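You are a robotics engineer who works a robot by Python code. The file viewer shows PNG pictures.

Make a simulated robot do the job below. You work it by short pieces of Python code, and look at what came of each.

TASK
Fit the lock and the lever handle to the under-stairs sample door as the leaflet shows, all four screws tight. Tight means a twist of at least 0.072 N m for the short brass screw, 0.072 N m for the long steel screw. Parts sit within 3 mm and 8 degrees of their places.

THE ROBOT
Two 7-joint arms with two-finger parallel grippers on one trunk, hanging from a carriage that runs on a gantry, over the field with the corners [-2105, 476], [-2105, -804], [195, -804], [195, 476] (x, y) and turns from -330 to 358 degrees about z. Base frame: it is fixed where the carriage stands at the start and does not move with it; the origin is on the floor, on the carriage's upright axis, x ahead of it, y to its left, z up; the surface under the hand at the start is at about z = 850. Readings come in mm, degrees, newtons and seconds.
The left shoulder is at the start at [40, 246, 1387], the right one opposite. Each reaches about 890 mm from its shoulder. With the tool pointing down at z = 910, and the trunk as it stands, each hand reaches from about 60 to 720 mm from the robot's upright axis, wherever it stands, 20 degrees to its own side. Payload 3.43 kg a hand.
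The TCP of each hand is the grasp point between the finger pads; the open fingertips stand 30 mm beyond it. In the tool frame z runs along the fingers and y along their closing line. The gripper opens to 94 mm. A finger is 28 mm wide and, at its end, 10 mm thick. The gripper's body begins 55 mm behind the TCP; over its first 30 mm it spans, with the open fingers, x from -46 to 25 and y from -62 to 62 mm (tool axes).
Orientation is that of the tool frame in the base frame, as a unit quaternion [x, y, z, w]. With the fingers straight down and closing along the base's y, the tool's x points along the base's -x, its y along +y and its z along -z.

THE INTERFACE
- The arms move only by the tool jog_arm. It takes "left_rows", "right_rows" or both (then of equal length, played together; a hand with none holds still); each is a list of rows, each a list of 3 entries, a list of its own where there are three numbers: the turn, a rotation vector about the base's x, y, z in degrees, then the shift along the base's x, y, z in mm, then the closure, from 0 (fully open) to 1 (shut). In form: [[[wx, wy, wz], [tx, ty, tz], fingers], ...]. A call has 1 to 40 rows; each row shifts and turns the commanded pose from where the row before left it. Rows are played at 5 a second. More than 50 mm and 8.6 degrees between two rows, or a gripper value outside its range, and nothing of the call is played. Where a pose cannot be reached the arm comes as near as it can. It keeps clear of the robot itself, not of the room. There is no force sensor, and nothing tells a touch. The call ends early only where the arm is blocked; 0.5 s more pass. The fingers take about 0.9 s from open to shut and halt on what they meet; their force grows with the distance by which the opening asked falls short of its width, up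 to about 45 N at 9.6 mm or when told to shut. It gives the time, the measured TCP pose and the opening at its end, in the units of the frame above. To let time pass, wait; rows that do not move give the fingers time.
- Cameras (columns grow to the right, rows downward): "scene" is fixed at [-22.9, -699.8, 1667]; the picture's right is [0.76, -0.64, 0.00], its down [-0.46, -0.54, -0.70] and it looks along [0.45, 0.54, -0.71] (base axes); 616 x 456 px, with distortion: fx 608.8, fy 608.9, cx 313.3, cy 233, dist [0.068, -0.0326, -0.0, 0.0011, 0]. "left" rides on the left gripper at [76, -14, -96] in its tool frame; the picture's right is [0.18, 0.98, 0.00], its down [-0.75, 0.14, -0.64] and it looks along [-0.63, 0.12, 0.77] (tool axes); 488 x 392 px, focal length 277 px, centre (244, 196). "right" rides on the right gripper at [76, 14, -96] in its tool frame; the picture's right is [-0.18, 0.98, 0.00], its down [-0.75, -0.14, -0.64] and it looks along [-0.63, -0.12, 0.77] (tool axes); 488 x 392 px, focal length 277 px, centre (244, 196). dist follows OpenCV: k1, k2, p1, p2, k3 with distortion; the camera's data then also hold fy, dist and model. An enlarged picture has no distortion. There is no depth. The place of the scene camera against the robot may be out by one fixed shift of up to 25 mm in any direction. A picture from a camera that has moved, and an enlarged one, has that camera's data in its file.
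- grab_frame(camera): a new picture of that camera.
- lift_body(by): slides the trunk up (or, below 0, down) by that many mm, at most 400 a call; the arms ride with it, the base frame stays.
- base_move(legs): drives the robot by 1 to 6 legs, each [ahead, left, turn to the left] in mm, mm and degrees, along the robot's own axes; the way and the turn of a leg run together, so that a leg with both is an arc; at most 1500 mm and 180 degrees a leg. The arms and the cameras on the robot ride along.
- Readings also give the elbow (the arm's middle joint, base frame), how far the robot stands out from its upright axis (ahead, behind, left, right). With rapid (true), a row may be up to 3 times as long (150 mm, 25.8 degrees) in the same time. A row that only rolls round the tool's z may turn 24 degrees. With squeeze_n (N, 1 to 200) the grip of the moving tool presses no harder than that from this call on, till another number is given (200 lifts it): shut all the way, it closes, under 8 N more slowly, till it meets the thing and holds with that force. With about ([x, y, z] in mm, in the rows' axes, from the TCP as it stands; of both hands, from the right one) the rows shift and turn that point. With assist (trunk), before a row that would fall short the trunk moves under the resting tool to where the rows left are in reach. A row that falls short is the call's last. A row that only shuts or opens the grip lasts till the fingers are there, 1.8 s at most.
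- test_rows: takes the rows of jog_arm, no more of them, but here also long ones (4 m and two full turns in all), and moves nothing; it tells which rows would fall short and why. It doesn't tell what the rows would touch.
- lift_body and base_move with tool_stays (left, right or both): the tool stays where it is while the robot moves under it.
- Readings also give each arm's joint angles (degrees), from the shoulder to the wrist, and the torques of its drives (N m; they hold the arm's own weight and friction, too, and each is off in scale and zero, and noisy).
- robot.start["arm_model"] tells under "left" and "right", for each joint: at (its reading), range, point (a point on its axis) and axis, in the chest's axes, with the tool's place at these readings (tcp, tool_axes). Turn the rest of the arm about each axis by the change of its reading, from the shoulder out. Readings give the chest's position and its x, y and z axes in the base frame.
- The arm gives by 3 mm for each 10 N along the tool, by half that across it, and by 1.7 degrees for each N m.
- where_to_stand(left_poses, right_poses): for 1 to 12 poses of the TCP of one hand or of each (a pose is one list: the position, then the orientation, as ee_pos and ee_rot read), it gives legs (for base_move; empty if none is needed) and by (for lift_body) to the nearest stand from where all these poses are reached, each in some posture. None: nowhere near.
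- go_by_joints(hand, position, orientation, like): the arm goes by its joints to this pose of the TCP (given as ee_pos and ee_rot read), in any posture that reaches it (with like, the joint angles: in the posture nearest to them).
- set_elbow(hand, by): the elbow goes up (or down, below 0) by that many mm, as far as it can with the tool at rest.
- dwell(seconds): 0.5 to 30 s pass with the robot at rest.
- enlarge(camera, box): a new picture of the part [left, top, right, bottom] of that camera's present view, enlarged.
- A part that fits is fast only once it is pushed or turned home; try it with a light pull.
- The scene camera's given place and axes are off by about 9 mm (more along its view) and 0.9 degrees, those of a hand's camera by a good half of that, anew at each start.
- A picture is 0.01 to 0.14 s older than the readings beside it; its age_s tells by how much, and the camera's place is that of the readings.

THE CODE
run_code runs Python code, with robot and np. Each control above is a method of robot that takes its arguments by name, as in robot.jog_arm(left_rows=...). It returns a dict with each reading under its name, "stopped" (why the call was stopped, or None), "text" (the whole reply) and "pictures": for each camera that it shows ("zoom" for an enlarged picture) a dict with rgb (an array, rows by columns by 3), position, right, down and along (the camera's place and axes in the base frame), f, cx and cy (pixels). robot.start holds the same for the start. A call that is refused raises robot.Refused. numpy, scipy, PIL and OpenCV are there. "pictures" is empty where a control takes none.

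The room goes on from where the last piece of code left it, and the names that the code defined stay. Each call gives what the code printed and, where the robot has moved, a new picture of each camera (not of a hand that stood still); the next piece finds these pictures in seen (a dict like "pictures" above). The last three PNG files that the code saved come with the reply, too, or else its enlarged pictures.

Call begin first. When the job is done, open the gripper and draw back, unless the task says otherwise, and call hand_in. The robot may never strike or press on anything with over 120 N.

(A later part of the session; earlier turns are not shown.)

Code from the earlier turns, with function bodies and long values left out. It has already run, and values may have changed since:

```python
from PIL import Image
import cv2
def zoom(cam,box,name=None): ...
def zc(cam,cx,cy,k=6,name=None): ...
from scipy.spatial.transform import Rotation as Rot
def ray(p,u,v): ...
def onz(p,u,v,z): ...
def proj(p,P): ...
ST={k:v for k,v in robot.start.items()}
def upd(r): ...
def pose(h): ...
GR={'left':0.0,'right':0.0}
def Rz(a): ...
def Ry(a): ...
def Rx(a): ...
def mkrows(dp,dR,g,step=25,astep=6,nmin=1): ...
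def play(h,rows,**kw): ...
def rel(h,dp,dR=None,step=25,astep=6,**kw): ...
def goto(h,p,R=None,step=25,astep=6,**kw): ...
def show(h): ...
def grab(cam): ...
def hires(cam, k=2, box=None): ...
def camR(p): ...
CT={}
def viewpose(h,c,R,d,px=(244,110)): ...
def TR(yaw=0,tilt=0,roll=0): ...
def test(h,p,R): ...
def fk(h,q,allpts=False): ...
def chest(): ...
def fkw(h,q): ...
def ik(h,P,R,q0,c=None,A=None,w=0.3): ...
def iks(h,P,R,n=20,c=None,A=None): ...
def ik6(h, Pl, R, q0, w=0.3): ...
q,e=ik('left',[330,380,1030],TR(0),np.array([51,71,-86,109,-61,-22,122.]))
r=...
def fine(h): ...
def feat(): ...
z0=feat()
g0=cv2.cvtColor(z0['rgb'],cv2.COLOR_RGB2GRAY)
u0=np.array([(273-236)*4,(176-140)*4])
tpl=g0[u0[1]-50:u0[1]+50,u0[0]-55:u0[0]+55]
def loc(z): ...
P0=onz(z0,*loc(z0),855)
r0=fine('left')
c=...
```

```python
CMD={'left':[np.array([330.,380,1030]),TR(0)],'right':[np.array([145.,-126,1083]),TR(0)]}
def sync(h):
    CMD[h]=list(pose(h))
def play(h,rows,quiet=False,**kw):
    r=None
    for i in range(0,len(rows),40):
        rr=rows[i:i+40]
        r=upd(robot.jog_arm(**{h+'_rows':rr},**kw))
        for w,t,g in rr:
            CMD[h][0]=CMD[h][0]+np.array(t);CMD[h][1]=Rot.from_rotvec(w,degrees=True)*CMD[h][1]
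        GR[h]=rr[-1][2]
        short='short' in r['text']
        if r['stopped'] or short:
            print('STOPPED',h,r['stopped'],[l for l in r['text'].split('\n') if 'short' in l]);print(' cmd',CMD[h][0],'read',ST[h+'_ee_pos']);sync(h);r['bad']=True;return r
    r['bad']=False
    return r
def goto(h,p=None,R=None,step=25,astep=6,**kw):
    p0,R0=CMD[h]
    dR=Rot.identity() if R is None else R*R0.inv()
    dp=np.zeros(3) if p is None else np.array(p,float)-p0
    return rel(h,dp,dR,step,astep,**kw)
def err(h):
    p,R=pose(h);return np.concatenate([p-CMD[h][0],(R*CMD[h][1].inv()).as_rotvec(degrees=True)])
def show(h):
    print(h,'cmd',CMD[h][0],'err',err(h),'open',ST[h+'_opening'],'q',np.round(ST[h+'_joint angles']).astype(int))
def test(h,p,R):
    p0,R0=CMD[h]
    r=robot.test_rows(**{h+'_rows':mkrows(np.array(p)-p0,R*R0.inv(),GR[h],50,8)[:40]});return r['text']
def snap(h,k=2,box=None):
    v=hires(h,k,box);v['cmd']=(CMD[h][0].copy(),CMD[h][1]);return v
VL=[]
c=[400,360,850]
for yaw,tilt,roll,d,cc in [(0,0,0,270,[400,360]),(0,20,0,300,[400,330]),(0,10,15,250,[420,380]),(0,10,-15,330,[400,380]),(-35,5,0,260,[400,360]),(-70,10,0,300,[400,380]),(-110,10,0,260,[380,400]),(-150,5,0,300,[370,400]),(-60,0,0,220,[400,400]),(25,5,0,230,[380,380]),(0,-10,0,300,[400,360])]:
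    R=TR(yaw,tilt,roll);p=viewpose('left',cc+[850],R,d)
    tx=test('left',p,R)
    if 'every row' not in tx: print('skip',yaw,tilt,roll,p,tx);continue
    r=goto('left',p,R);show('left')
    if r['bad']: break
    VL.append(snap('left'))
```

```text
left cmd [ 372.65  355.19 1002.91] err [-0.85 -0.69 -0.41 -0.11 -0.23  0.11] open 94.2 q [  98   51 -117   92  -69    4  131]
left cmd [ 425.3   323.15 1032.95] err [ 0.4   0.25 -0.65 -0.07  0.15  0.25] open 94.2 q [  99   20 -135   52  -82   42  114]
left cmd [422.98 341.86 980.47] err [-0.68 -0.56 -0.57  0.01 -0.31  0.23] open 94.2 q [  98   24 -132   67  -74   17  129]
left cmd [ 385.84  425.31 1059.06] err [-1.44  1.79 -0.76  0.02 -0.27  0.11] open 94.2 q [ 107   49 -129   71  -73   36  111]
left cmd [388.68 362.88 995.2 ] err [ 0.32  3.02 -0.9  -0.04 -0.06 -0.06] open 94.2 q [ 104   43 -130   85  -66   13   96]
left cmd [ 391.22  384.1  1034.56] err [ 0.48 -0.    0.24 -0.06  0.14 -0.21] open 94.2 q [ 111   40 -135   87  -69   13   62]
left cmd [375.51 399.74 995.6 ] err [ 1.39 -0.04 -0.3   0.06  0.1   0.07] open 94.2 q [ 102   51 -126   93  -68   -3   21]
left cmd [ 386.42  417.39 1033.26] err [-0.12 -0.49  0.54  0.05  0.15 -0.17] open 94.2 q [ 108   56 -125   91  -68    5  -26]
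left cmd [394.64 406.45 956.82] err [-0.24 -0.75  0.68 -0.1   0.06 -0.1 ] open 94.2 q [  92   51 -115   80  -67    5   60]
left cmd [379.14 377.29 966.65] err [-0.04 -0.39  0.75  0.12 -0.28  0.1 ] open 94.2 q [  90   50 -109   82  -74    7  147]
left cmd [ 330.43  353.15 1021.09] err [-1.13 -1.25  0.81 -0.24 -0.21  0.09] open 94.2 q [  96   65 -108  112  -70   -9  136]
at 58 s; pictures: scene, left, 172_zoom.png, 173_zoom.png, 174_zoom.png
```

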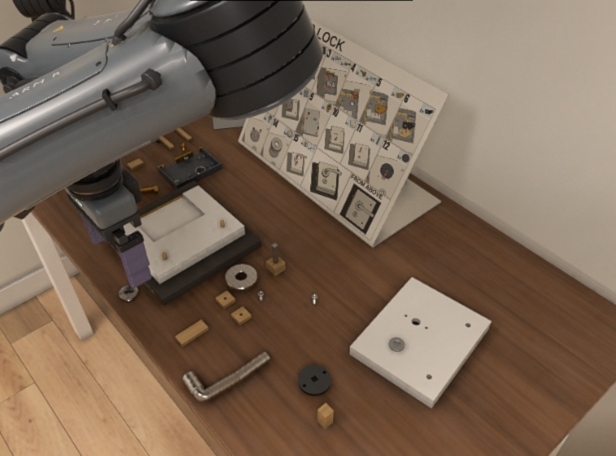

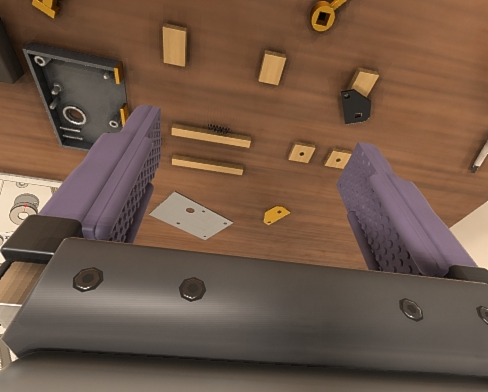

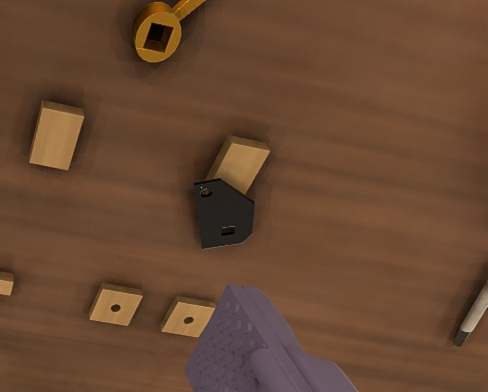

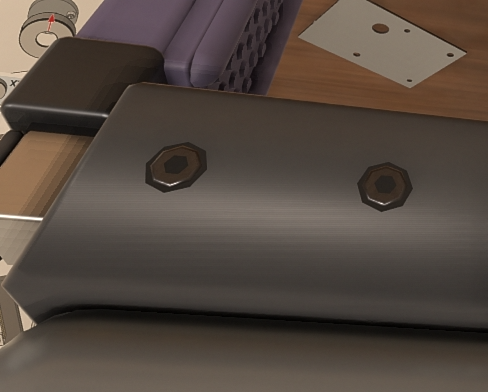

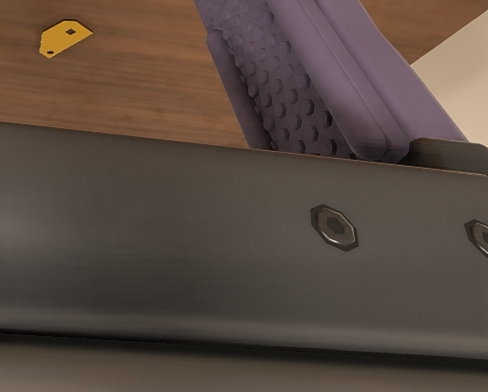

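```python
def ortho(p,x0,x1,y0,y1,z,s=3.0):
    # picture with rows = +x (down), cols = +y (right), s px per mm
    xs=x0+(np.arange(int((x1-x0)*s))+.5)/s;ys=y0+(np.arange(int((y1-y0)*s))+.5)/s
    X,Y=np.meshgrid(xs,ys,indexing='ij')
    Q=np.stack([X,Y,np.full_like(X,z)],-1)-p['position']
    d=Q@p['along'];u=p['cx']+p['f']*(Q@p['right'])/d-.5;v=p['cy']+p['f']*(Q@p['down'])/d-.5
    u[d<=0]=-10
    return cv2.remap(p['rgb'],u.astype(np.float32),v.astype(np.float32),cv2.INTER_CUBIC),u,v
def gmask(h):
    m=np.full((784,976),255,np.uint8)
    if h=='left':
        polys=[[(0,480),(60,420),(195,255),(235,250),(270,200),(332,205),(332,340),(295,485),(720,530),(660,370),(712,275),(755,280),(820,350),(976,520),(976,784),(0,784)]]
    else:
        polys=[[(0,600),(90,520),(200,335),(262,280),(305,282),(342,370),(290,520),(700,455),(665,340),(665,210),(720,205),(755,250),(800,262),(925,405),(976,410),(976,784),(0,784)]]
    for pl in polys: cv2.fillPoly(m,[np.array(pl,np.int32)],0)
    return cv2.erode(m,np.ones((15,15),np.uint8))
def tracks(V,h,box,z=853,s=2.5,tol=22):
    sift=cv2.SIFT_create(contrastThreshold=0.015);F=[];m0=gmask(h)
    for v in V:
        o,u,w=ortho(v,*box,z,s)
        mk=cv2.remap(m0,u.astype(np.float32),w.astype(np.float32),cv2.INTER_NEAREST)
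        mk=cv2.erode(mk,np.ones((15,15),np.uint8))
        g=cv2.cvtColor(o,cv2.COLOR_RGB2GRAY)
        kp=sift.detect(g,mk)
        seenp=set();k2=[]
        for k in kp:
            key=(round(k.pt[0],1),round(k.pt[1],1))
            if key in seenp or k.size>22: continue
            seenp.add(key);k.angle=0;k2.append(k)
        k2,de=sift.compute(g,k2)
        xy=np.array([k.pt for k in k2])-0.25
        W=np.stack([box[0]+(xy[:,1]+.5)/s,box[2]+(xy[:,0]+.5)/s,np.full(len(xy),z)],1)
        F.append((W,de,np.array([proj(v,w_) for w_ in W])))
    par={}
    def find(a):
        while par.setdefault(a,a)!=a: a=par[a]
        return a
    for i in range(len(V)):
        for j in range(i):
            D=np.linalg.norm(F[i][1][:,None]-F[j][1][None],axis=2) if len(F[i][1])*len(F[j][1])<3e5 else np.sqrt(np.maximum(0,(F[i][1]**2).sum(1)[:,None]+(F[j][1]**2).sum(1)[None]-2*F[i][1]@F[j][1].T))
            G=np.linalg.norm(F[i][0][:,None]-F[j][0][None],axis=2);D[G>tol]=1e4
            for a in range(len(D)):
                o=np.argsort(D[a])[:2]
                if D[a,o[0]]<170 and D[a,o[0]]<.65*D[a,o[1]] and D[:,o[0]].argmin()==a: par[find((i,a))]=find((j,o[0]))
    T={}
    for a in list(par): T.setdefault(find(a),[]).append(a)
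    out=[]
    for t in T.values():
        if len(t)>=3 and len(set(i for i,a in t))==len(t): out.append([(i,F[i][2][a]) for i,a in t])
    return out
TL=tracks(VL,'left',(230,640,120,660));print(len(TL),sum(len(t) for t in TL),np.bincount([i for t in TL for i,_ in t]))
o,_,_=ortho(VL[1],200,680,100,700,852,1.6);Image.fromarray(o).save('a.png')
```

```text
170 692 [ 67  66  45 110  54  78  44  46  54  36  92]
at 58 s; pictures: a.png
```

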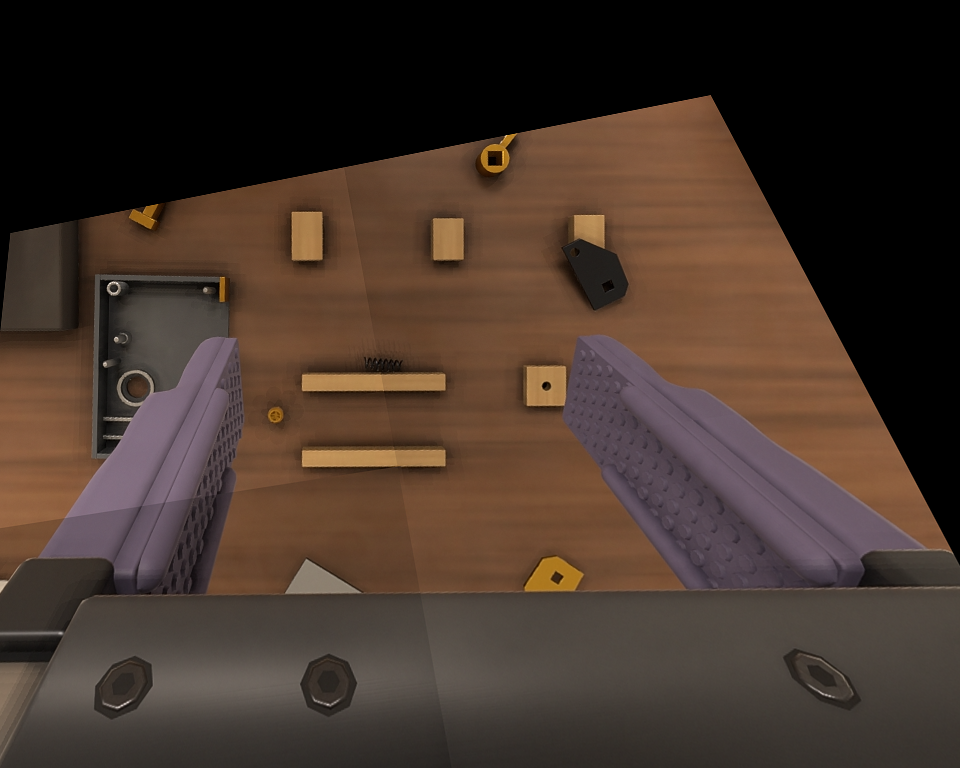

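```python
from scipy.sparse import lil_matrix
def toolpose(v):
    # blend of commanded and read pose
    p=0.6*v['cmd'][0]+0.4*v['tcp'];Rr=Rot.from_quat(v['quat']);Rc=v['cmd'][1]
    return p,Rot.from_rotvec((Rr*Rc.inv()).as_rotvec()*0.5)*Rc
def nominal(h):
    sg=-1 if h=='left' else 1
    ts=[];Rs=[]
    return
def tri(ps,uvs):
    A=np.zeros((3,3));b=np.zeros(3)
    for p,uv in zip(ps,uvs):
        o,d=ray(p,*uv);M=np.eye(3)-np.outer(d,d);A+=M;b+=M@o
    return np.linalg.solve(A,b)
def calib(V,T,h):
    t0,R0=CT[h];n=len(V);TP=[toolpose(v) for v in V]
    X0=np.array([tri([V[i] for i,_ in t],[u for _,u in t]) for t in T])
    obs=[(i,k,u) for k,t in enumerate(T) for i,u in t]
    I=np.array([o[0] for o in obs]);K=np.array([o[1] for o in obs]);U=np.array([o[2] for o in obs])
    f=V[0]['f'];cx=V[0]['cx'];cy=V[0]['cy']
    Pt=np.array([p for p,_ in TP]);Rt=Rot.concatenate([r for _,r in TP])
    def cams(x):
        d=x[6:6+6*n].reshape(n,6)
        Rv=Rot.from_rotvec(d[:,3:],degrees=True)*Rt
        C=Pt+d[:,:3]+Rv.apply(t0+x[:3]);RC=(Rv*Rot.from_rotvec(x[3:6],degrees=True)*R0).as_matrix()
        return C,RC,d
    def rep(x):
        C,RC,d=cams(x);X=x[6+6*n:].reshape(-1,3)
        q=np.einsum('nji,nj->ni',RC[I],X[K]-C[I])
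        return np.stack([cx+f*q[:,0]/q[:,2],cy+f*q[:,1]/q[:,2]],1)-U,d
    w=np.ones(len(I))
    def res(x):
        e,d=rep(x)
        return np.concatenate([(e*w[:,None]).ravel()/0.5,(d[:,:3]/0.5).ravel(),(d[:,3:]/0.12).ravel(),x[:3]/6,x[3:6]/0.8])
    x=np.concatenate([np.zeros(6+6*n),X0.ravel()])
    def jac(x):
        r0=res(x);J=np.zeros((len(r0),len(x)))
        for j in range(6+6*n):
            y=x.copy();y[j]+=1e-4;J[:,j]=(res(y)-r0)/1e-4
        for a in range(3):
            y=x.copy();y[6+6*n+a::3]+=1e-4;dr=(res(y)-r0)/1e-4
            for c in range(2): J[2*np.arange(len(I))+c,6+6*n+3*K+a]=dr[2*np.arange(len(I))+c]
        return r0,J
    for it in range(14):
        r0,J=jac(x);H=J.T@J+1e-6*np.eye(len(x));x=x-np.linalg.solve(H,J.T@r0)
        e=np.linalg.norm(rep(x)[0],axis=1);sc=max(0.6,4*0.6**it);w=1/np.sqrt(1+(e/sc)**2)**(1 if it<8 else 2)
    cov=np.linalg.inv(H)
    print('mount corr',x[:6],'sd',np.sqrt(np.diag(cov)[:6]),'median err',np.median(e))
    print(x[6:6+6*n].reshape(n,6))
    C,RC,d=cams(x)
    return (t0+x[:3],Rot.from_rotvec(x[3:6],degrees=True)*R0),x[6+6*n:].reshape(-1,3),C,RC
MT={}
MT['left'],XL,CL,RCL=calib(VL,TL,'left')
print(MT['left'][0]);print(np.histogram(XL[:,2],bins=np.arange(844,872,1)))
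def setcam(v,C,RC):
    v['position']=np.array(C);v['right']=RC[:,0];v['down']=RC[:,1];v['along']=RC[:,2]
for v,C,RC in zip(VL,CL,RCL): setcam(v,C,RC)
```

```text
mount corr [-5.66 -7.91  2.86 -0.62 -0.12 -0.09] sd [0.55 0.43 1.46 0.07 0.07 0.21] median err 0.23235103792286482
[[ 0.36  0.04 -0.88  0.07 -0.02  0.01]
 [-0.07 -0.24  0.57 -0.1   0.05  0.02]
 [ 0.41  0.02 -0.03 -0.01 -0.04  0.04]
 [-0.29  0.16 -0.51  0.14  0.04  0.01]
 [-0.11  0.19 -0.71  0.05  0.02 -0.06]
 [-0.22 -0.08  0.35 -0.05  0.03 -0.14]
 [-0.12 -0.03 -0.08  0.02  0.05  0.06]
 [ 0.51 -0.04  0.21 -0.03 -0.1  -0.08]
 [-0.45 -0.41  0.34 -0.04  0.07 -0.02]
 [ 0.    0.25  0.26  0.05 -0.05  0.05]
 [-0.02  0.16  0.49 -0.07 -0.05  0.11]]
[ 70.04 -21.42 -93.12]
(array([ 0,  1,  0,  0,  3,  3,  3,  8, 13,  8,  4, 20, 16, 22, 21,  6,  6,  6,  6,  4,  9,  1,  1,  2,  0,  0,  0]), array([844, 845, 846, 847, 848, 849, 850, 851, 852, 853, 854, 855, 856, 857, 858, 859, 860, 861, 862, 863, 864, 865, 866, 867, 868, 869, 870, 871]))
at 58 s; pictures: none, as the robot has not moved
```

```python
def blank():
    Image.fromarray(np.zeros((8,8,3),np.uint8)).save('z.png')
r=goto('right',[300,-220,1040],TR(0));show('right')
VR=[]
for yaw,tilt,roll,d,cc in [(0,0,0,280,[320,-170]),(0,20,0,300,[300,-170]),(0,10,-15,260,[300,-200]),(0,10,15,330,[300,-150]),(35,5,0,270,[300,-170]),(70,10,0,300,[300,-150]),(110,10,0,270,[300,-170]),(160,5,0,300,[300,-170]),(200,5,0,280,[320,-170]),(90,0,0,230,[320,-150]),(20,5,0,230,[320,-150]),(0,-10,0,300,[350,-150])]:
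    R=TR(yaw,tilt,roll);p=viewpose('right',cc+[850],R,d)
    tx=test('right',p,R)
    if 'every row' not in tx: print('skip',yaw,tilt,roll,p,tx);continue
    r=goto('right',p,R);show('right')
    if r['bad']: break
    VR.append(snap('right'))
blank()
```

```text
STOPPED right None ['right hand out of reach, approached as far as the arm can: row 4 (row 4: joint 3, 7 at its end (1 is at the shoulder); short by 11.0 mm and 0.0 degrees)']
 cmd [ 300. -220. 1040.] read [211.3, -169.2, 1063.0]
right cmd [ 211.3 -169.2 1063. ] err [0. 0. 0. 0. 0. 0.] open 94.0 q [ 136   20 -146  135  -37    9 -173]
skip 0 0 0 [ 291.36 -162.81 1011.3 ] right hand would fall short: row 1, 2 (row 1: joint 3, 7 at its end (1 is at the shoulder); short by 37.0 mm and 0.0 degrees; another posture of the arm reaches the last pose; with assist the robot looks for a place from which the rows are in reach)
skip 0 20 0 [ 327.49 -161.36 1031.3 ] right hand would fall short: row 1, 2, 3 (row 1: joint 3, 7 at its end (1 is at the shoulder); short by 37.0 mm and 6.0 degrees; another posture of the arm reaches the last pose; with assist the robot looks for a place from which the rows are in reach)
skip 0 10 -15 [ 302.92 -157.48  988.07] right hand would fall short: row 1, 2, 3 (row 1: joint 3, 7 at its end (1 is at the shoulder); short by 20.0 mm and 3.0 degrees; another posture of the arm reaches the last pose; with assist the robot looks for a place from which the rows are in reach)
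skip 0 10 15 [ 288.52 -193.25 1058.36] right hand would fall short: row 1, 2, 3 (row 1: joint 3, 7 at its end (1 is at the shoulder); short by 26.0 mm and 6.0 degrees; another posture of the arm reaches the last pose; with assist the robot looks for a place from which the rows are in reach)
skip 35 5 0 [ 286.85 -171.31 1003.65] right hand would fall short: row 1, 2, 3, 4, 5 (row 1: joint 3, 7 at its end (1 is at the shoulder); short by 19.0 mm and 7.0 degrees; another posture of the arm reaches the last pose; with assist the robot looks for a place from which the rows are in reach)
skip 70 10 0 [ 290.37 -151.19 1033.32] right hand would fall short: row 1, 2, 3, 4, 5, 6, 7, 8, 9 (row 1: joint 3, 7 at its end (1 is at the shoulder); short by 10.0 mm and 7.0 degrees; another posture of the arm reaches the last pose; with assist the robot looks for a place from which the rows are in reach)
skip 110 10 0 [ 293.27 -170.41 1004.07] right hand would fall short: row 1, 2, 3, 4, 5, 6, 7, 8, 9, 10, 11, 12, 13, 14 (row 1: joint 3, 7 at its end (1 is at the shoulder); short by 7.0 mm and 8.0 degrees; another posture of the arm reaches the last pose; with assist the robot looks for a place from which the rows are in reach)
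skip 160 5 0 [ 316.18 -185.09 1032.23] right hand would fall short: row 1, 2, 3, 4, 5, 6, 7, 8, 9, 10, 11, 12, 13, 14, 15, 16, 17, 18, 19, 20 (row 1: joint 3, 7 at its end (1 is at the shoulder); short by 6.0 mm and 8.0 degrees; another posture of the arm reaches the last pose; with assist the robot looks for a place from which the rows are in reach)
right cmd [ 336.06 -171.81 1013.18] err [-0.26  2.41  1.72  0.16  0.15 -0.52] open 94.0 q [ 103   35 -118  109  -64   -1  -37]
right cmd [ 316.43 -159.79  965.13] err [ 1.97  2.69  2.57  0.16 -0.32 -0.4 ] open 94.0 q [  89   33 -108  104  -72   -6   70]
right cmd [ 319.04 -146.55  965.54] err [ 0.56  4.55  1.96 -0.61 -0.22 -0.39] open 94.0 q [  93   26 -114   99  -71    3  142]
skip 0 -10 0 [ 283.16 -141.36 1020.75] right hand would fall short: row 4 (row 4: joint 5, 7 at its end (1 is at the shoulder); short by 3.0 mm and 1.0 degrees; another posture of the arm reaches the last pose; with assist the robot looks for a place from which the rows are in reach)
at 73 s; pictures: scene, right, z.png
```

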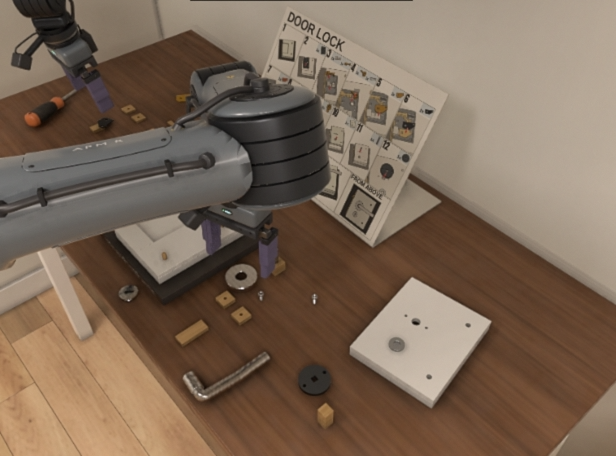

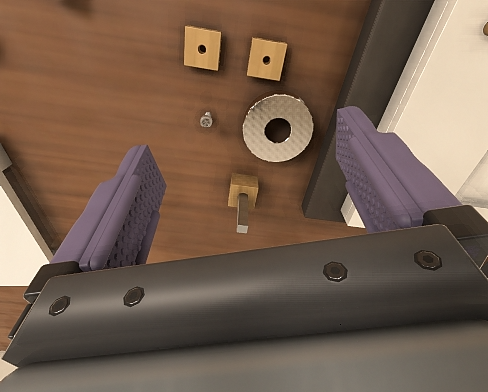

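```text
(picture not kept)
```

```python
def resync(h,n=4):
    E=[err(h)]
    for i in range(n):
        rel(h,[0,0,2]);E.append(err(h));rel(h,[0,0,-2]);E.append(err(h))
    e=np.mean(E,0);CMD[h][0]=CMD[h][0]+e[:3];CMD[h][1]=Rot.from_rotvec(e[3:],degrees=True)*CMD[h][1]
    return e
def pathrows(h,p,R,step=25,astep=6,g=None,start=None):
    p0,R0=CMD[h] if start is None else start
    if R is None: R=R0
    if p is None: p=p0
    p=np.array(p,float)
    # swing (tool z) and twist (about tool z)
    z0=R0.apply([0,0,1]);z1=R.apply([0,0,1]);ax=np.cross(z0,z1);s=np.linalg.norm(ax)
    sw=ax/s*np.degrees(np.arctan2(s,z0@z1)) if s>1e-9 else np.zeros(3)
    tw=((Rot.from_rotvec(sw,degrees=True)*R0).inv()*R).as_rotvec(degrees=True)[2]
    q7=ST[h+'_joint angles'][6];sg=-1 if h=='left' else 1
    if abs(q7+sg*tw)>178 and abs(tw)>25 and abs(q7+sg*(tw-360*np.sign(tw)))<abs(q7+sg*tw): tw-=360*np.sign(tw)
    n=int(max(1,np.ceil(np.linalg.norm(p-p0)/step),np.ceil((np.linalg.norm(sw)+abs(tw))/astep)))
    rows=[];Rp=R0
    for i in range(1,n+1):
        Ri=Rot.from_rotvec(sw*i/n,degrees=True)*R0*Rz(tw*i/n)
        rows.append([[float(a) for a in (Ri*Rp.inv()).as_rotvec(degrees=True)],[float(a) for a in (p-p0)/n],float(GR[h] if g is None else g)]);Rp=Ri
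    return rows
def goto(h,p=None,R=None,step=25,astep=7,check=True,**kw):
    rows=pathrows(h,p,R,step,astep)
    if check and len(rows)>2:
        tx=test(h,p,R)
        if 'every row' not in tx: raise RuntimeError('not moved: '+tx)
    return play(h,rows,**kw)
def test(h,p,R):
    rows=pathrows(h,p,R,50,12)
    return robot.test_rows(**{h+'_rows':rows[:40]})['text']
print(resync('right'))
VR=[]
for yaw,tilt,roll,d,cc in [(20,5,0,230,[320,-150]),(10,20,0,300,[300,-170]),(10,10,-15,260,[300,-200]),(10,10,15,330,[300,-150]),(35,5,0,270,[300,-170]),(70,10,0,300,[300,-150]),(110,10,0,270,[300,-170]),(160,5,0,300,[300,-170]),(200,5,0,280,[320,-170]),(250,5,0,280,[320,-170]),(90,0,0,230,[320,-150]),(15,-8,0,300,[350,-150])]:
    R=TR(yaw,tilt,roll);p=viewpose('right',cc+[850],R,d)
    try: r=goto('right',p,R)
    except RuntimeError as e: print(yaw,tilt,roll,e);continue
    show('right')
    if r['bad']: break
    VR.append(snap('right'))
blank()
TRk=tracks(VR,'right',(130,520,-450,150));print(len(TRk),np.bincount([i for t in TRk for i,_ in t]))
MT['right'],XR,CR,RCR=calib(VR,TRk,'right')
print(MT['right'][0]);print(np.histogram(XR[:,2],bins=np.arange(844,872,1))[0])
for v,C,RC in zip(VR,CR,RCR): setcam(v,C,RC)
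```

```text
[ 0.74  2.75  2.15 -0.56 -0.25 -0.37]
right cmd [ 319.04 -146.55  965.54] err [ 1.76 -0.75  1.06  0.11 -0.21  0.05] open 94.0 q [  93   28 -114   99  -71    3  141]
right cmd [ 325.57 -156.71 1031.3 ] err [ 0.83 -1.09  0.3   0.35  0.37  0.06] open 94.0 q [ 103   20 -122   89  -74   30  144]
right cmd [ 295.5  -157.62  988.07] err [-0.2   0.42  0.83  0.13 -0.08 -0.04] open 94.0 q [ 101   16 -124  100  -75   10  160]
right cmd [ 296.21 -194.58 1058.36] err [ 1.09  0.98  1.34  0.01 -0.16  0.01] open 94.0 q [ 106   44 -118  108  -64   22  146]
right cmd [ 286.85 -171.31 1003.65] err [ 0.05 -0.59 -0.85  0.15 -0.02  0.2 ] open 94.0 q [ 104   30 -124  111  -65    6  133]
right cmd [ 290.37 -151.19 1033.32] err [-0.37  0.19  1.28  0.1  -0.11  0.23] open 94.0 q [ 110   21 -126  110  -67   11  104]
right cmd [ 293.27 -170.41 1004.07] err [ 1.03 -0.09 -2.37  0.12  0.4   0.17] open 94.0 q [ 108   23 -129  114  -64   -1   66]
right cmd [ 316.18 -185.09 1032.23] err [ 0.42  1.29 -0.13 -0.37  0.18  0.04] open 94.0 q [ 110   33 -125  114  -62    1    8]
right cmd [ 336.06 -171.81 1013.18] err [-1.36  0.51  0.32 -0.22  0.19  0.16] open 94.0 q [ 107   32 -127  109  -57    1  -36]
right cmd [ 331.71 -158.86 1013.18] err [ 0.19 -0.74 -0.58 -0.17 -0.16 -0.05] open 94.0 q [ 108   31 -128  108  -53    6  -85]
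right cmd [ 316.43 -159.79  965.13] err [ 0.97  1.79 -0.53  0.24  0.41 -0.16] open 94.0 q [  88   33 -110  102  -70   -6   69]
right cmd [ 289.   -157.4  1022.98] err [ 0.9   1.9   0.32  0.21  0.16 -0.12] open 94.0 q [  93   39 -106  119  -72  -12  154]
105 [26 50 39 65 53 57 36 40 26 21 32 39]
mount corr [-2.15 -1.8  -0.1  -1.26 -0.36 -0.04] sd [0.72 0.58 1.37 0.09 0.11 0.31] median err 0.25908282978175634
[[-0.07 -0.55 -0.06 -0.06 -0.01 -0.01]
 [-0.14  0.1  -0.02  0.06  0.04 -0.07]
 [-0.33  0.34  0.06  0.05  0.02  0.01]
 [ 0.48 -0.28  0.32 -0.07 -0.08  0.07]
 [ 0.08 -0.24  0.4  -0.04 -0.04  0.02]
 [ 0.03  0.06 -0.14  0.01 -0.01  0.05]
 [-0.19 -0.21  0.13 -0.02  0.01  0.01]
 [-0.07 -0.28 -0.26 -0.09  0.   -0.02]
 [ 0.23  0.32 -0.19  0.05 -0.04 -0.  ]
 [-0.43  0.07  0.04  0.02  0.07 -0.03]
 [-0.12  0.04 -0.08 -0.    0.01 -0.05]
 [ 0.53  0.63 -0.21  0.11 -0.05  0.02]]
[ 74.75  11.3  -97.36]
[ 0  1  1  0  1  2  2  1  0  1  0  3 16 18  4  0  0  4  7  8  7  0  2  3  1  5  2]
at 101 s; pictures: scene, right, z.png
```

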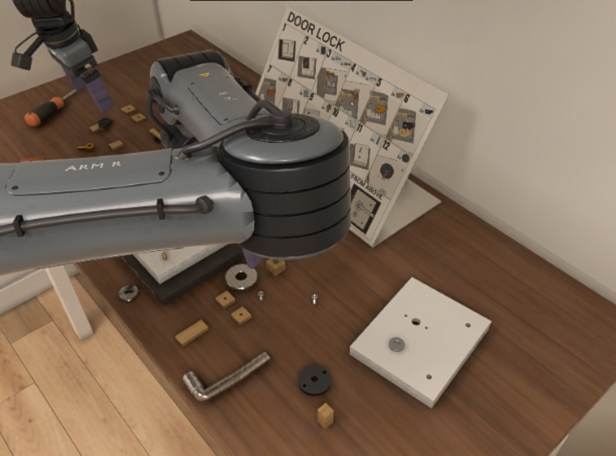

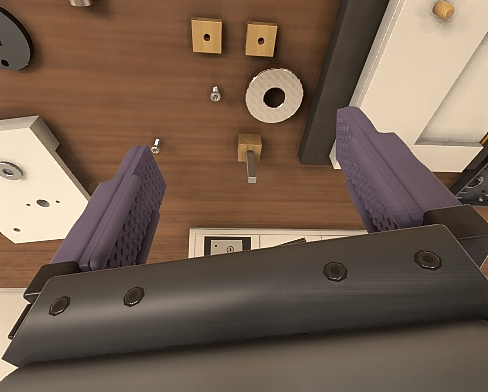

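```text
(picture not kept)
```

```python
def grip(h,g,sq=None,wait=1):
    kw={} if sq is None else {'squeeze_n':sq}
    r=play(h,[[[0,0,0],[0,0,0],float(g)]]*(1+wait),**kw);return ST[h+'_opening']
def opening(h,mm,sq=None,wait=2): return grip(h,1-mm/94.2,sq,wait)
def fixcam(v,h,tp=None):
    v['cam']=h
    v.setdefault('tcp',np.array(ST[h+'_ee_pos']));v.setdefault('quat',np.array(ST[h+'_ee_rot']));v.setdefault('cmd',(CMD[h][0].copy(),CMD[h][1]))
    p,R=toolpose(v) if tp is None else tp
    v['tool']=(p,R);t,Rc=MT[h];setcam(v,p+R.apply(t),(R*Rc).as_matrix());v['open']=ST[h+'_opening'];return v
def look(h,cx=None,cy=None,k=1,at=None):
    if at is not None:
        b=fixcam(dict(f=276.9,cx=244.,cy=196.),h);cx,cy=proj(b,at)
    v=dict(grab(h)) if k==1 else dict(zc(h,cx,cy,k))
    return fixcam(v,h)
def snap(h,k=2,box=None): return fixcam(hires(h,k,box),h)
def toolview(v):
    w=dict(v);t,Rc=MT[v['cam']];setcam(w,t,Rc.as_matrix());return w
def draw(img,v,pts,closed=False,col=(0,255,0),s=1):
    uv=np.array([proj(v,p) for p in pts])*s-.5
    cv2.polylines(img,[np.round(uv*16).astype(np.int32)],closed,col,1,cv2.LINE_AA,4)
def save(img,name='a.png'): Image.fromarray(np.ascontiguousarray(img)).save(name)
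FV={}
for h in ['left','right']:
    ims=[]
    for mm in [50,20,0]:
        o=opening(h,mm,wait=4);v=look(h,244,165,2.44);FV[h,mm]=v;tv=toolview(v);im=v['rgb'].copy();print(h,o)
        for s in (-1,1):
            draw(im,tv,[[14,s*o/2,0],[14,s*o/2,30],[-14,s*o/2,30],[-14,s*o/2,0]])
            draw(im,tv,[[14,s*o/2,30],[14,s*(o/2+10),30],[14,s*(o/2+10),10]])
        ims.append(im)
    save(np.hstack(ims),h+'.png')
```

```text
left 50.2
left 20.4
left 0.1
right 50.4
right 20.2
right 0.0
at 112 s; pictures: scene, right, left, left.png, right.png
```

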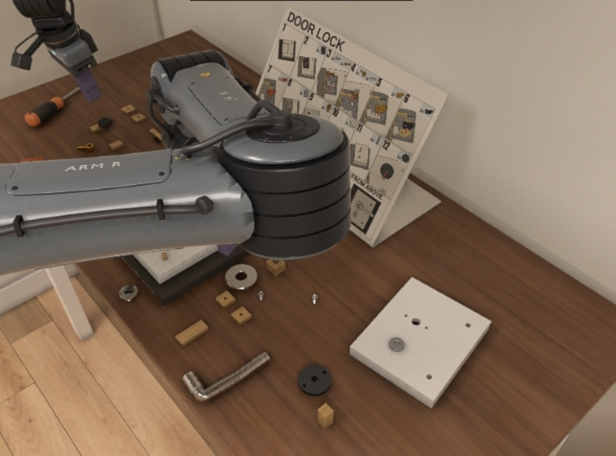

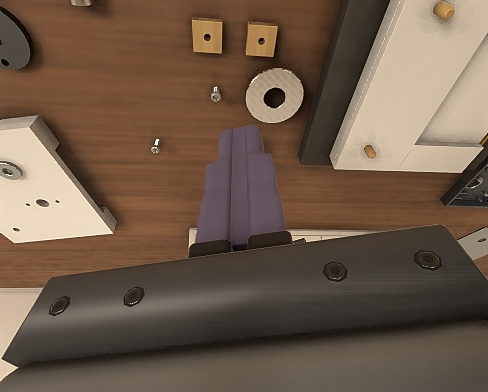

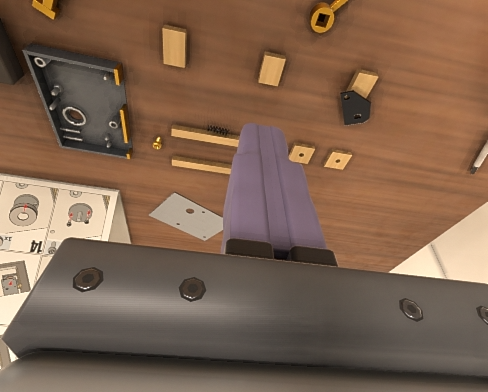

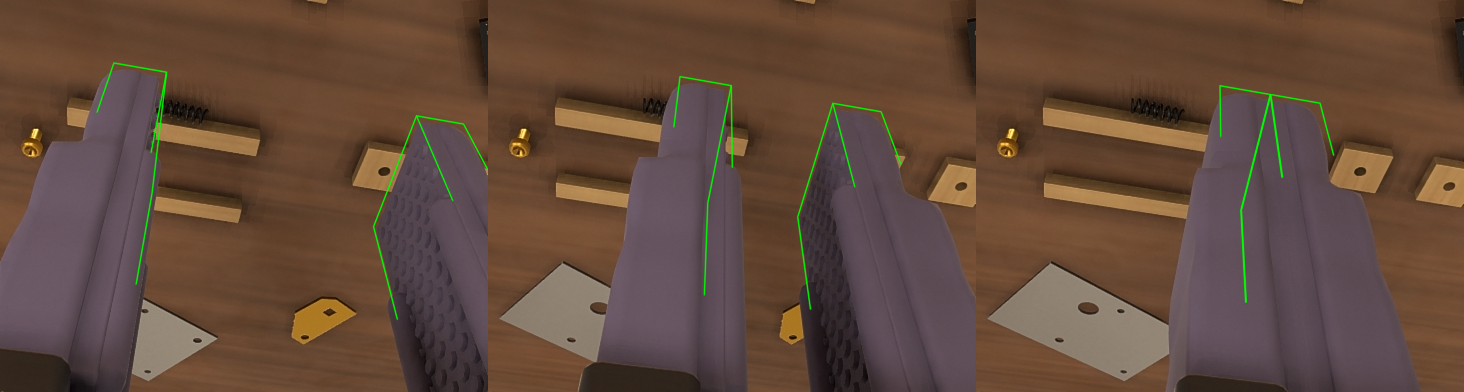

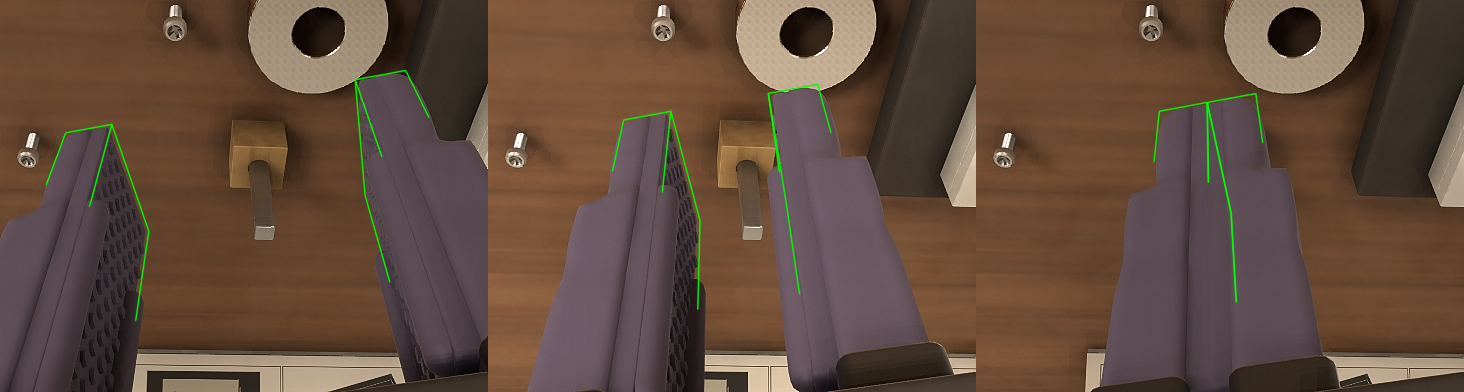

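```python
opening('left',94.2);opening('right',94.2)
R=TR(15,-35);p=viewpose('right',[610,20,990],R,400,(244,120));print(p,test('right',p,R))
for yaw in [20,30]:
  for tilt in [-20,-30]:
    R=TR(yaw,tilt);p=viewpose('right',[610,20,990],R,380,(244,120));print(yaw,tilt,p,test('right',p,R))
```

```text
[ 389.56  -20.29 1159.3 ] every row is in reach
20 -20 [ 455.81  -18.49 1197.02] every row is in reach
20 -30 [ 424.28  -29.96 1166.43] every row is in reach
30 -20 [ 464.83  -44.68 1197.02] every row is in reach
30 -30 [ 435.78  -61.45 1166.43] every row is in reach
at 115 s; pictures: scene, right, left
```

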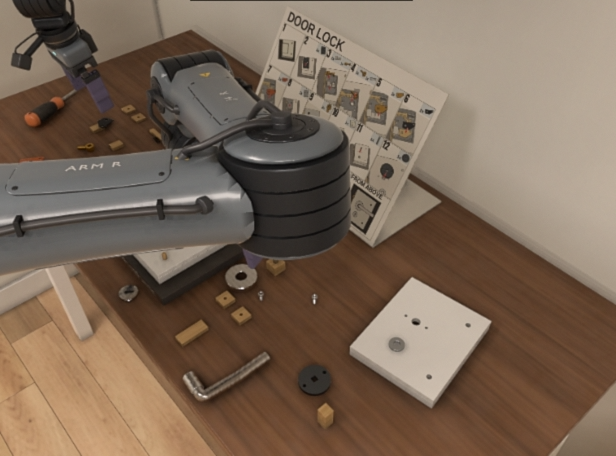

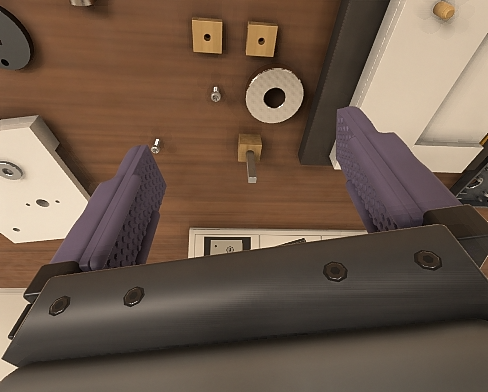

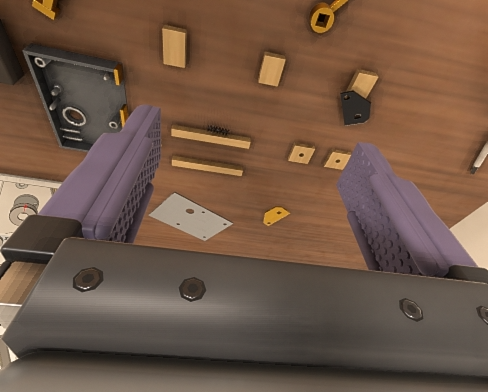

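```python
goto('right',[300,-150,1120],TR(15,-10))
R=TR(15,-38);p=viewpose('right',[630,0,1010],R,350,(244,120));print(p)
goto('right',p,R);show('right')
v=snap('right');save(v['rgb'][::-1,::-1])
```

```text
[ 444.85  -34.88 1144.04]
right cmd [ 444.85  -34.88 1144.04] err [2.25 1.48 0.66 0.24 0.1  0.17] open 94.2 q [ 108   22 -109  104  -58  -21  155]
at 119 s; pictures: scene, right, a.png
```

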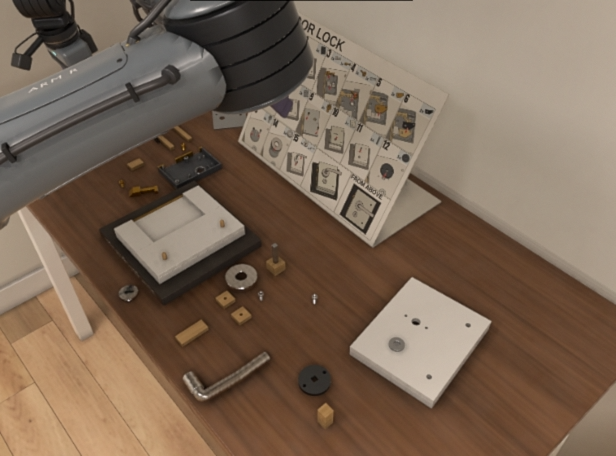

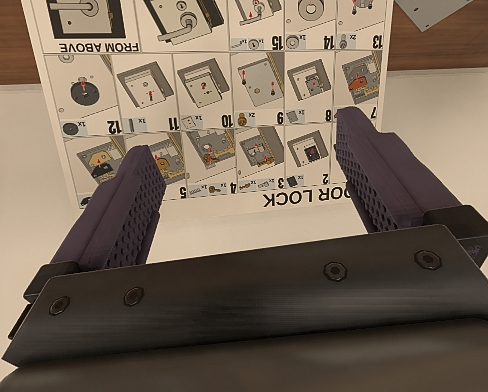

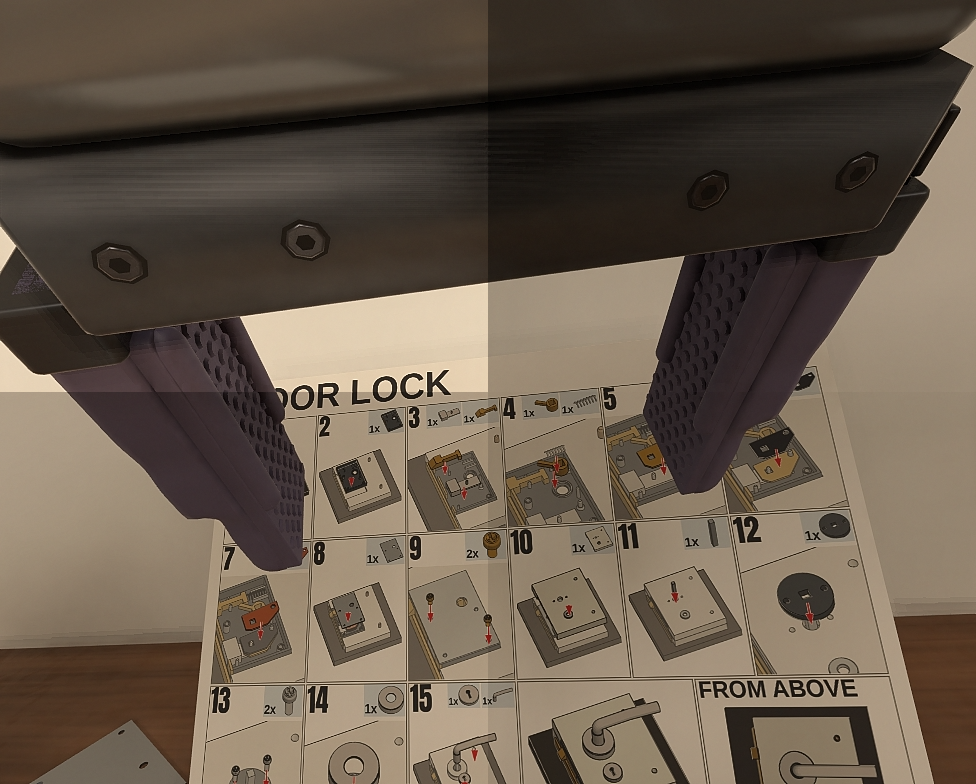

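```python
def up(z,s=1.3): return cv2.resize(z['rgb'][::-1,::-1],None,fx=s,fy=s,interpolation=cv2.INTER_CUBIC)
a=up(zc('right',258,160,5.5));b=up(zc('right',210,162,5.5));c=up(zc('right',360,85,5.5));d=up(zc('right',85,92,5))
def hs(ims):
    H=max(i.shape[0] for i in ims);return np.hstack([np.pad(i,((0,H-i.shape[0]),(0,0),(0,0))) for i in ims])
save(hs([a,b]),'a.png');save(hs([c,d]),'b.png')
goto('right',CMD['right'][0]+[0,-75,0])
save(hs([up(zc('right',240,160,5.5)),up(zc('right',185,160,5.5))]),'c.png')
```

```text
at 120 s; pictures: scene, right, a.png, b.png, c.png
```

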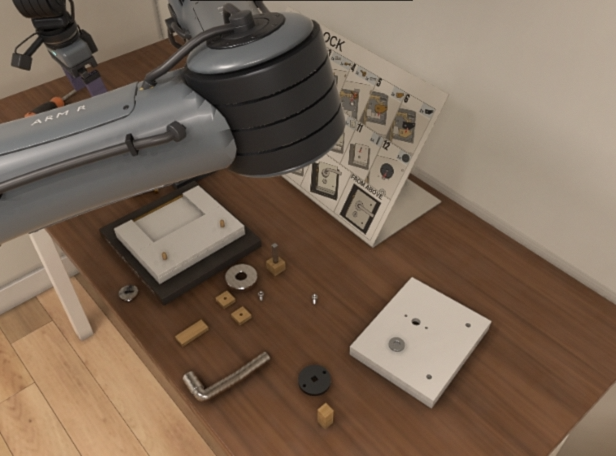

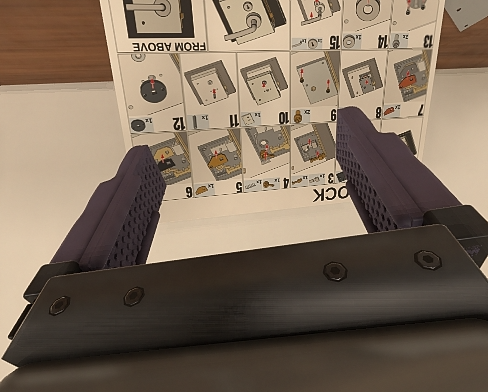

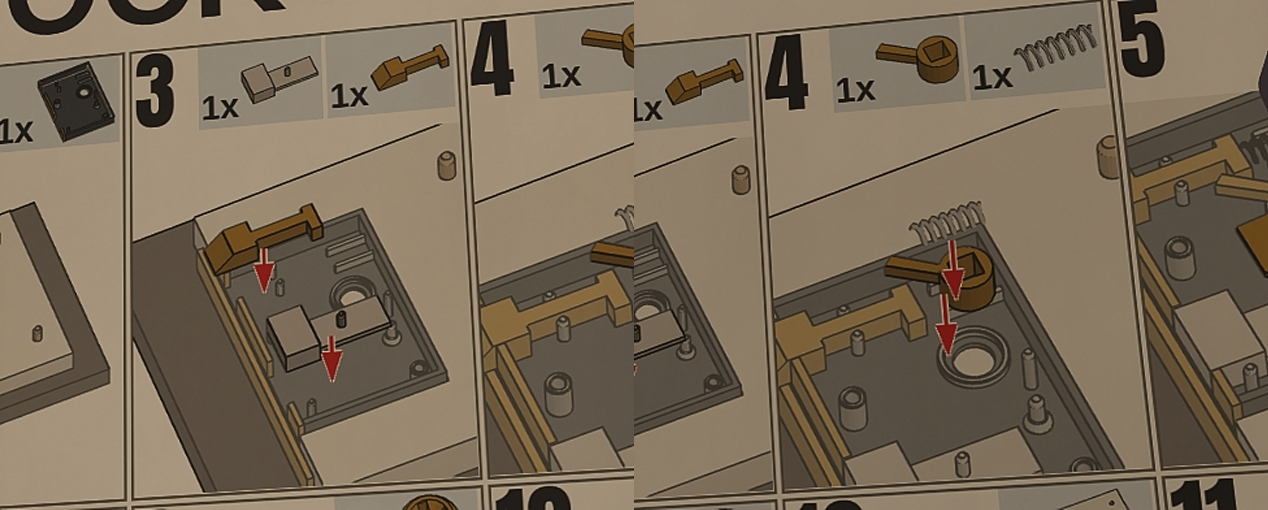

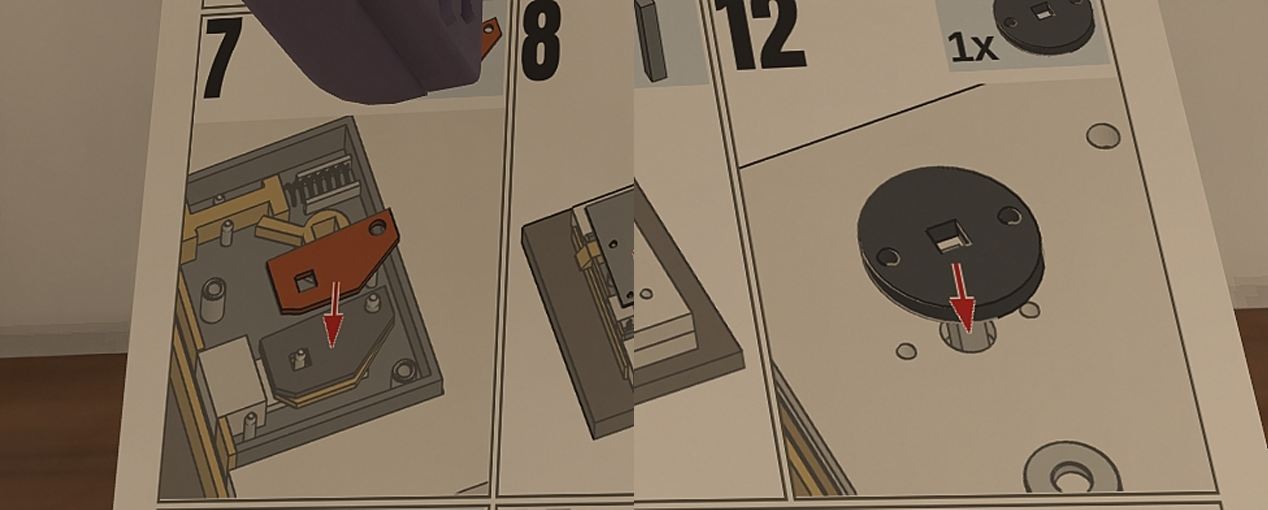

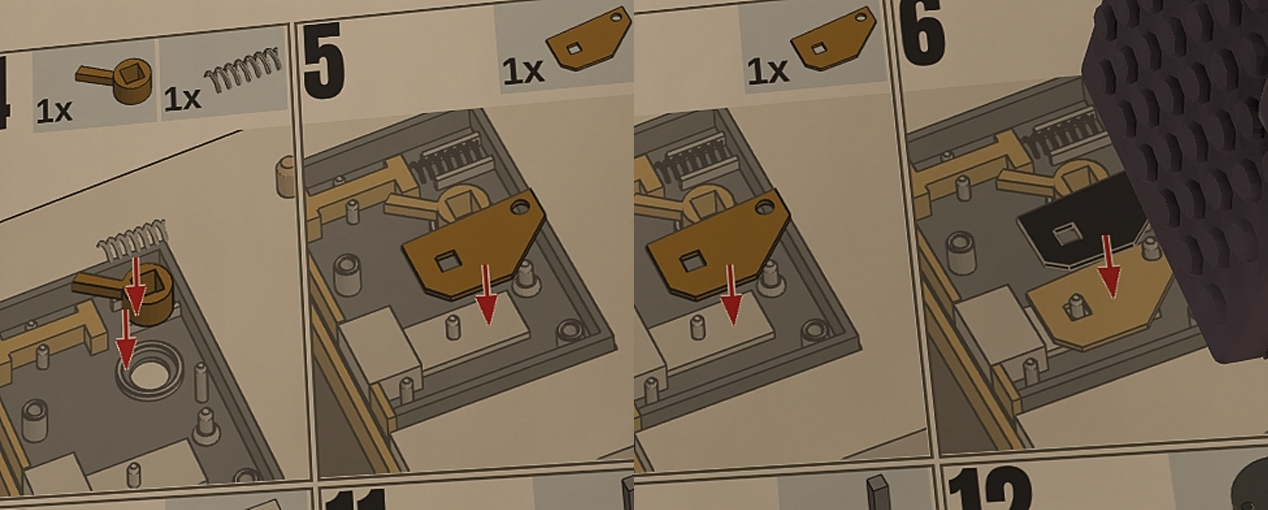

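```python
goto('right',[300,-200,1120],TR(20,0))
goto('right',[200,-380,1080],TR(20,0));show('right')
VD=[]
for yaw,tilt,roll,d,cc in [(0,10,0,300,[330,120]),(0,20,0,260,[330,70]),(-50,10,0,280,[330,100]),(-100,10,0,280,[330,100]),(-170,15,0,280,[320,100]),(-10,15,0,220,[425,210]),(-90,10,0,220,[420,200])]:
    R=TR(yaw,tilt,roll);p=viewpose('left',cc+[865],R,d)
    try: r=goto('left',p,R)
    except RuntimeError as e: print(yaw,tilt,roll,e);continue
    show('left')
    if r['bad']: break
    VD.append(snap('left'))
save(VD[0]['rgb'][:540],'a.png');save(VD[-2]['rgb'][:540],'b.png')
```

```text
right cmd [ 200. -380. 1080.] err [ 2.5   1.5  -2.3   0.4  -0.28 -0.3 ] open 94.2 q [ 123   79 -127  131  -83    2  120]
left cmd [ 323.14  113.15 1049.56] err [-2.54  1.25  0.14 -0.21 -0.13  0.25] open 93.9 q [ 102   23 -113   98  -73   18  164]
left cmd [ 357.03   65.87 1008.08] err [-1.23 -0.37 -0.18  0.02 -0.08  0.11] open 93.9 q [  95    7 -117   70  -76   31  152]
left cmd [ 324.16   98.42 1030.08] err [ 0.44 -0.52  0.22 -0.24 -0.25 -0.25] open 93.9 q [ 106   13 -122   96  -68   18  120]
left cmd [ 325.04  103.45 1030.08] err [-0.24  0.85  1.52 -0.05  0.08 -0.18] open 93.9 q [ 111   11 -127  103  -64   11   77]
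left cmd [ 307.37  103.35 1029.67] err [-0.37 -0.05  1.33  0.16  0.14  0.09] open 93.9 q [ 111   18 -126  117  -60   -9   15]
left cmd [444.12 205.19 970.32] err [ 0.68  1.31  0.98 -0.04 -0.23  0.17] open 93.9 q [  90   10 -125   47  -78   30  116]
left cmd [418.58 189.59 971.64] err [ 1.52  1.31  1.86 -0.02 -0.07 -0.09] open 93.9 q [  98   16 -128   78  -66   10   62]
at 145 s; pictures: scene, right, left, a.png, b.png
```

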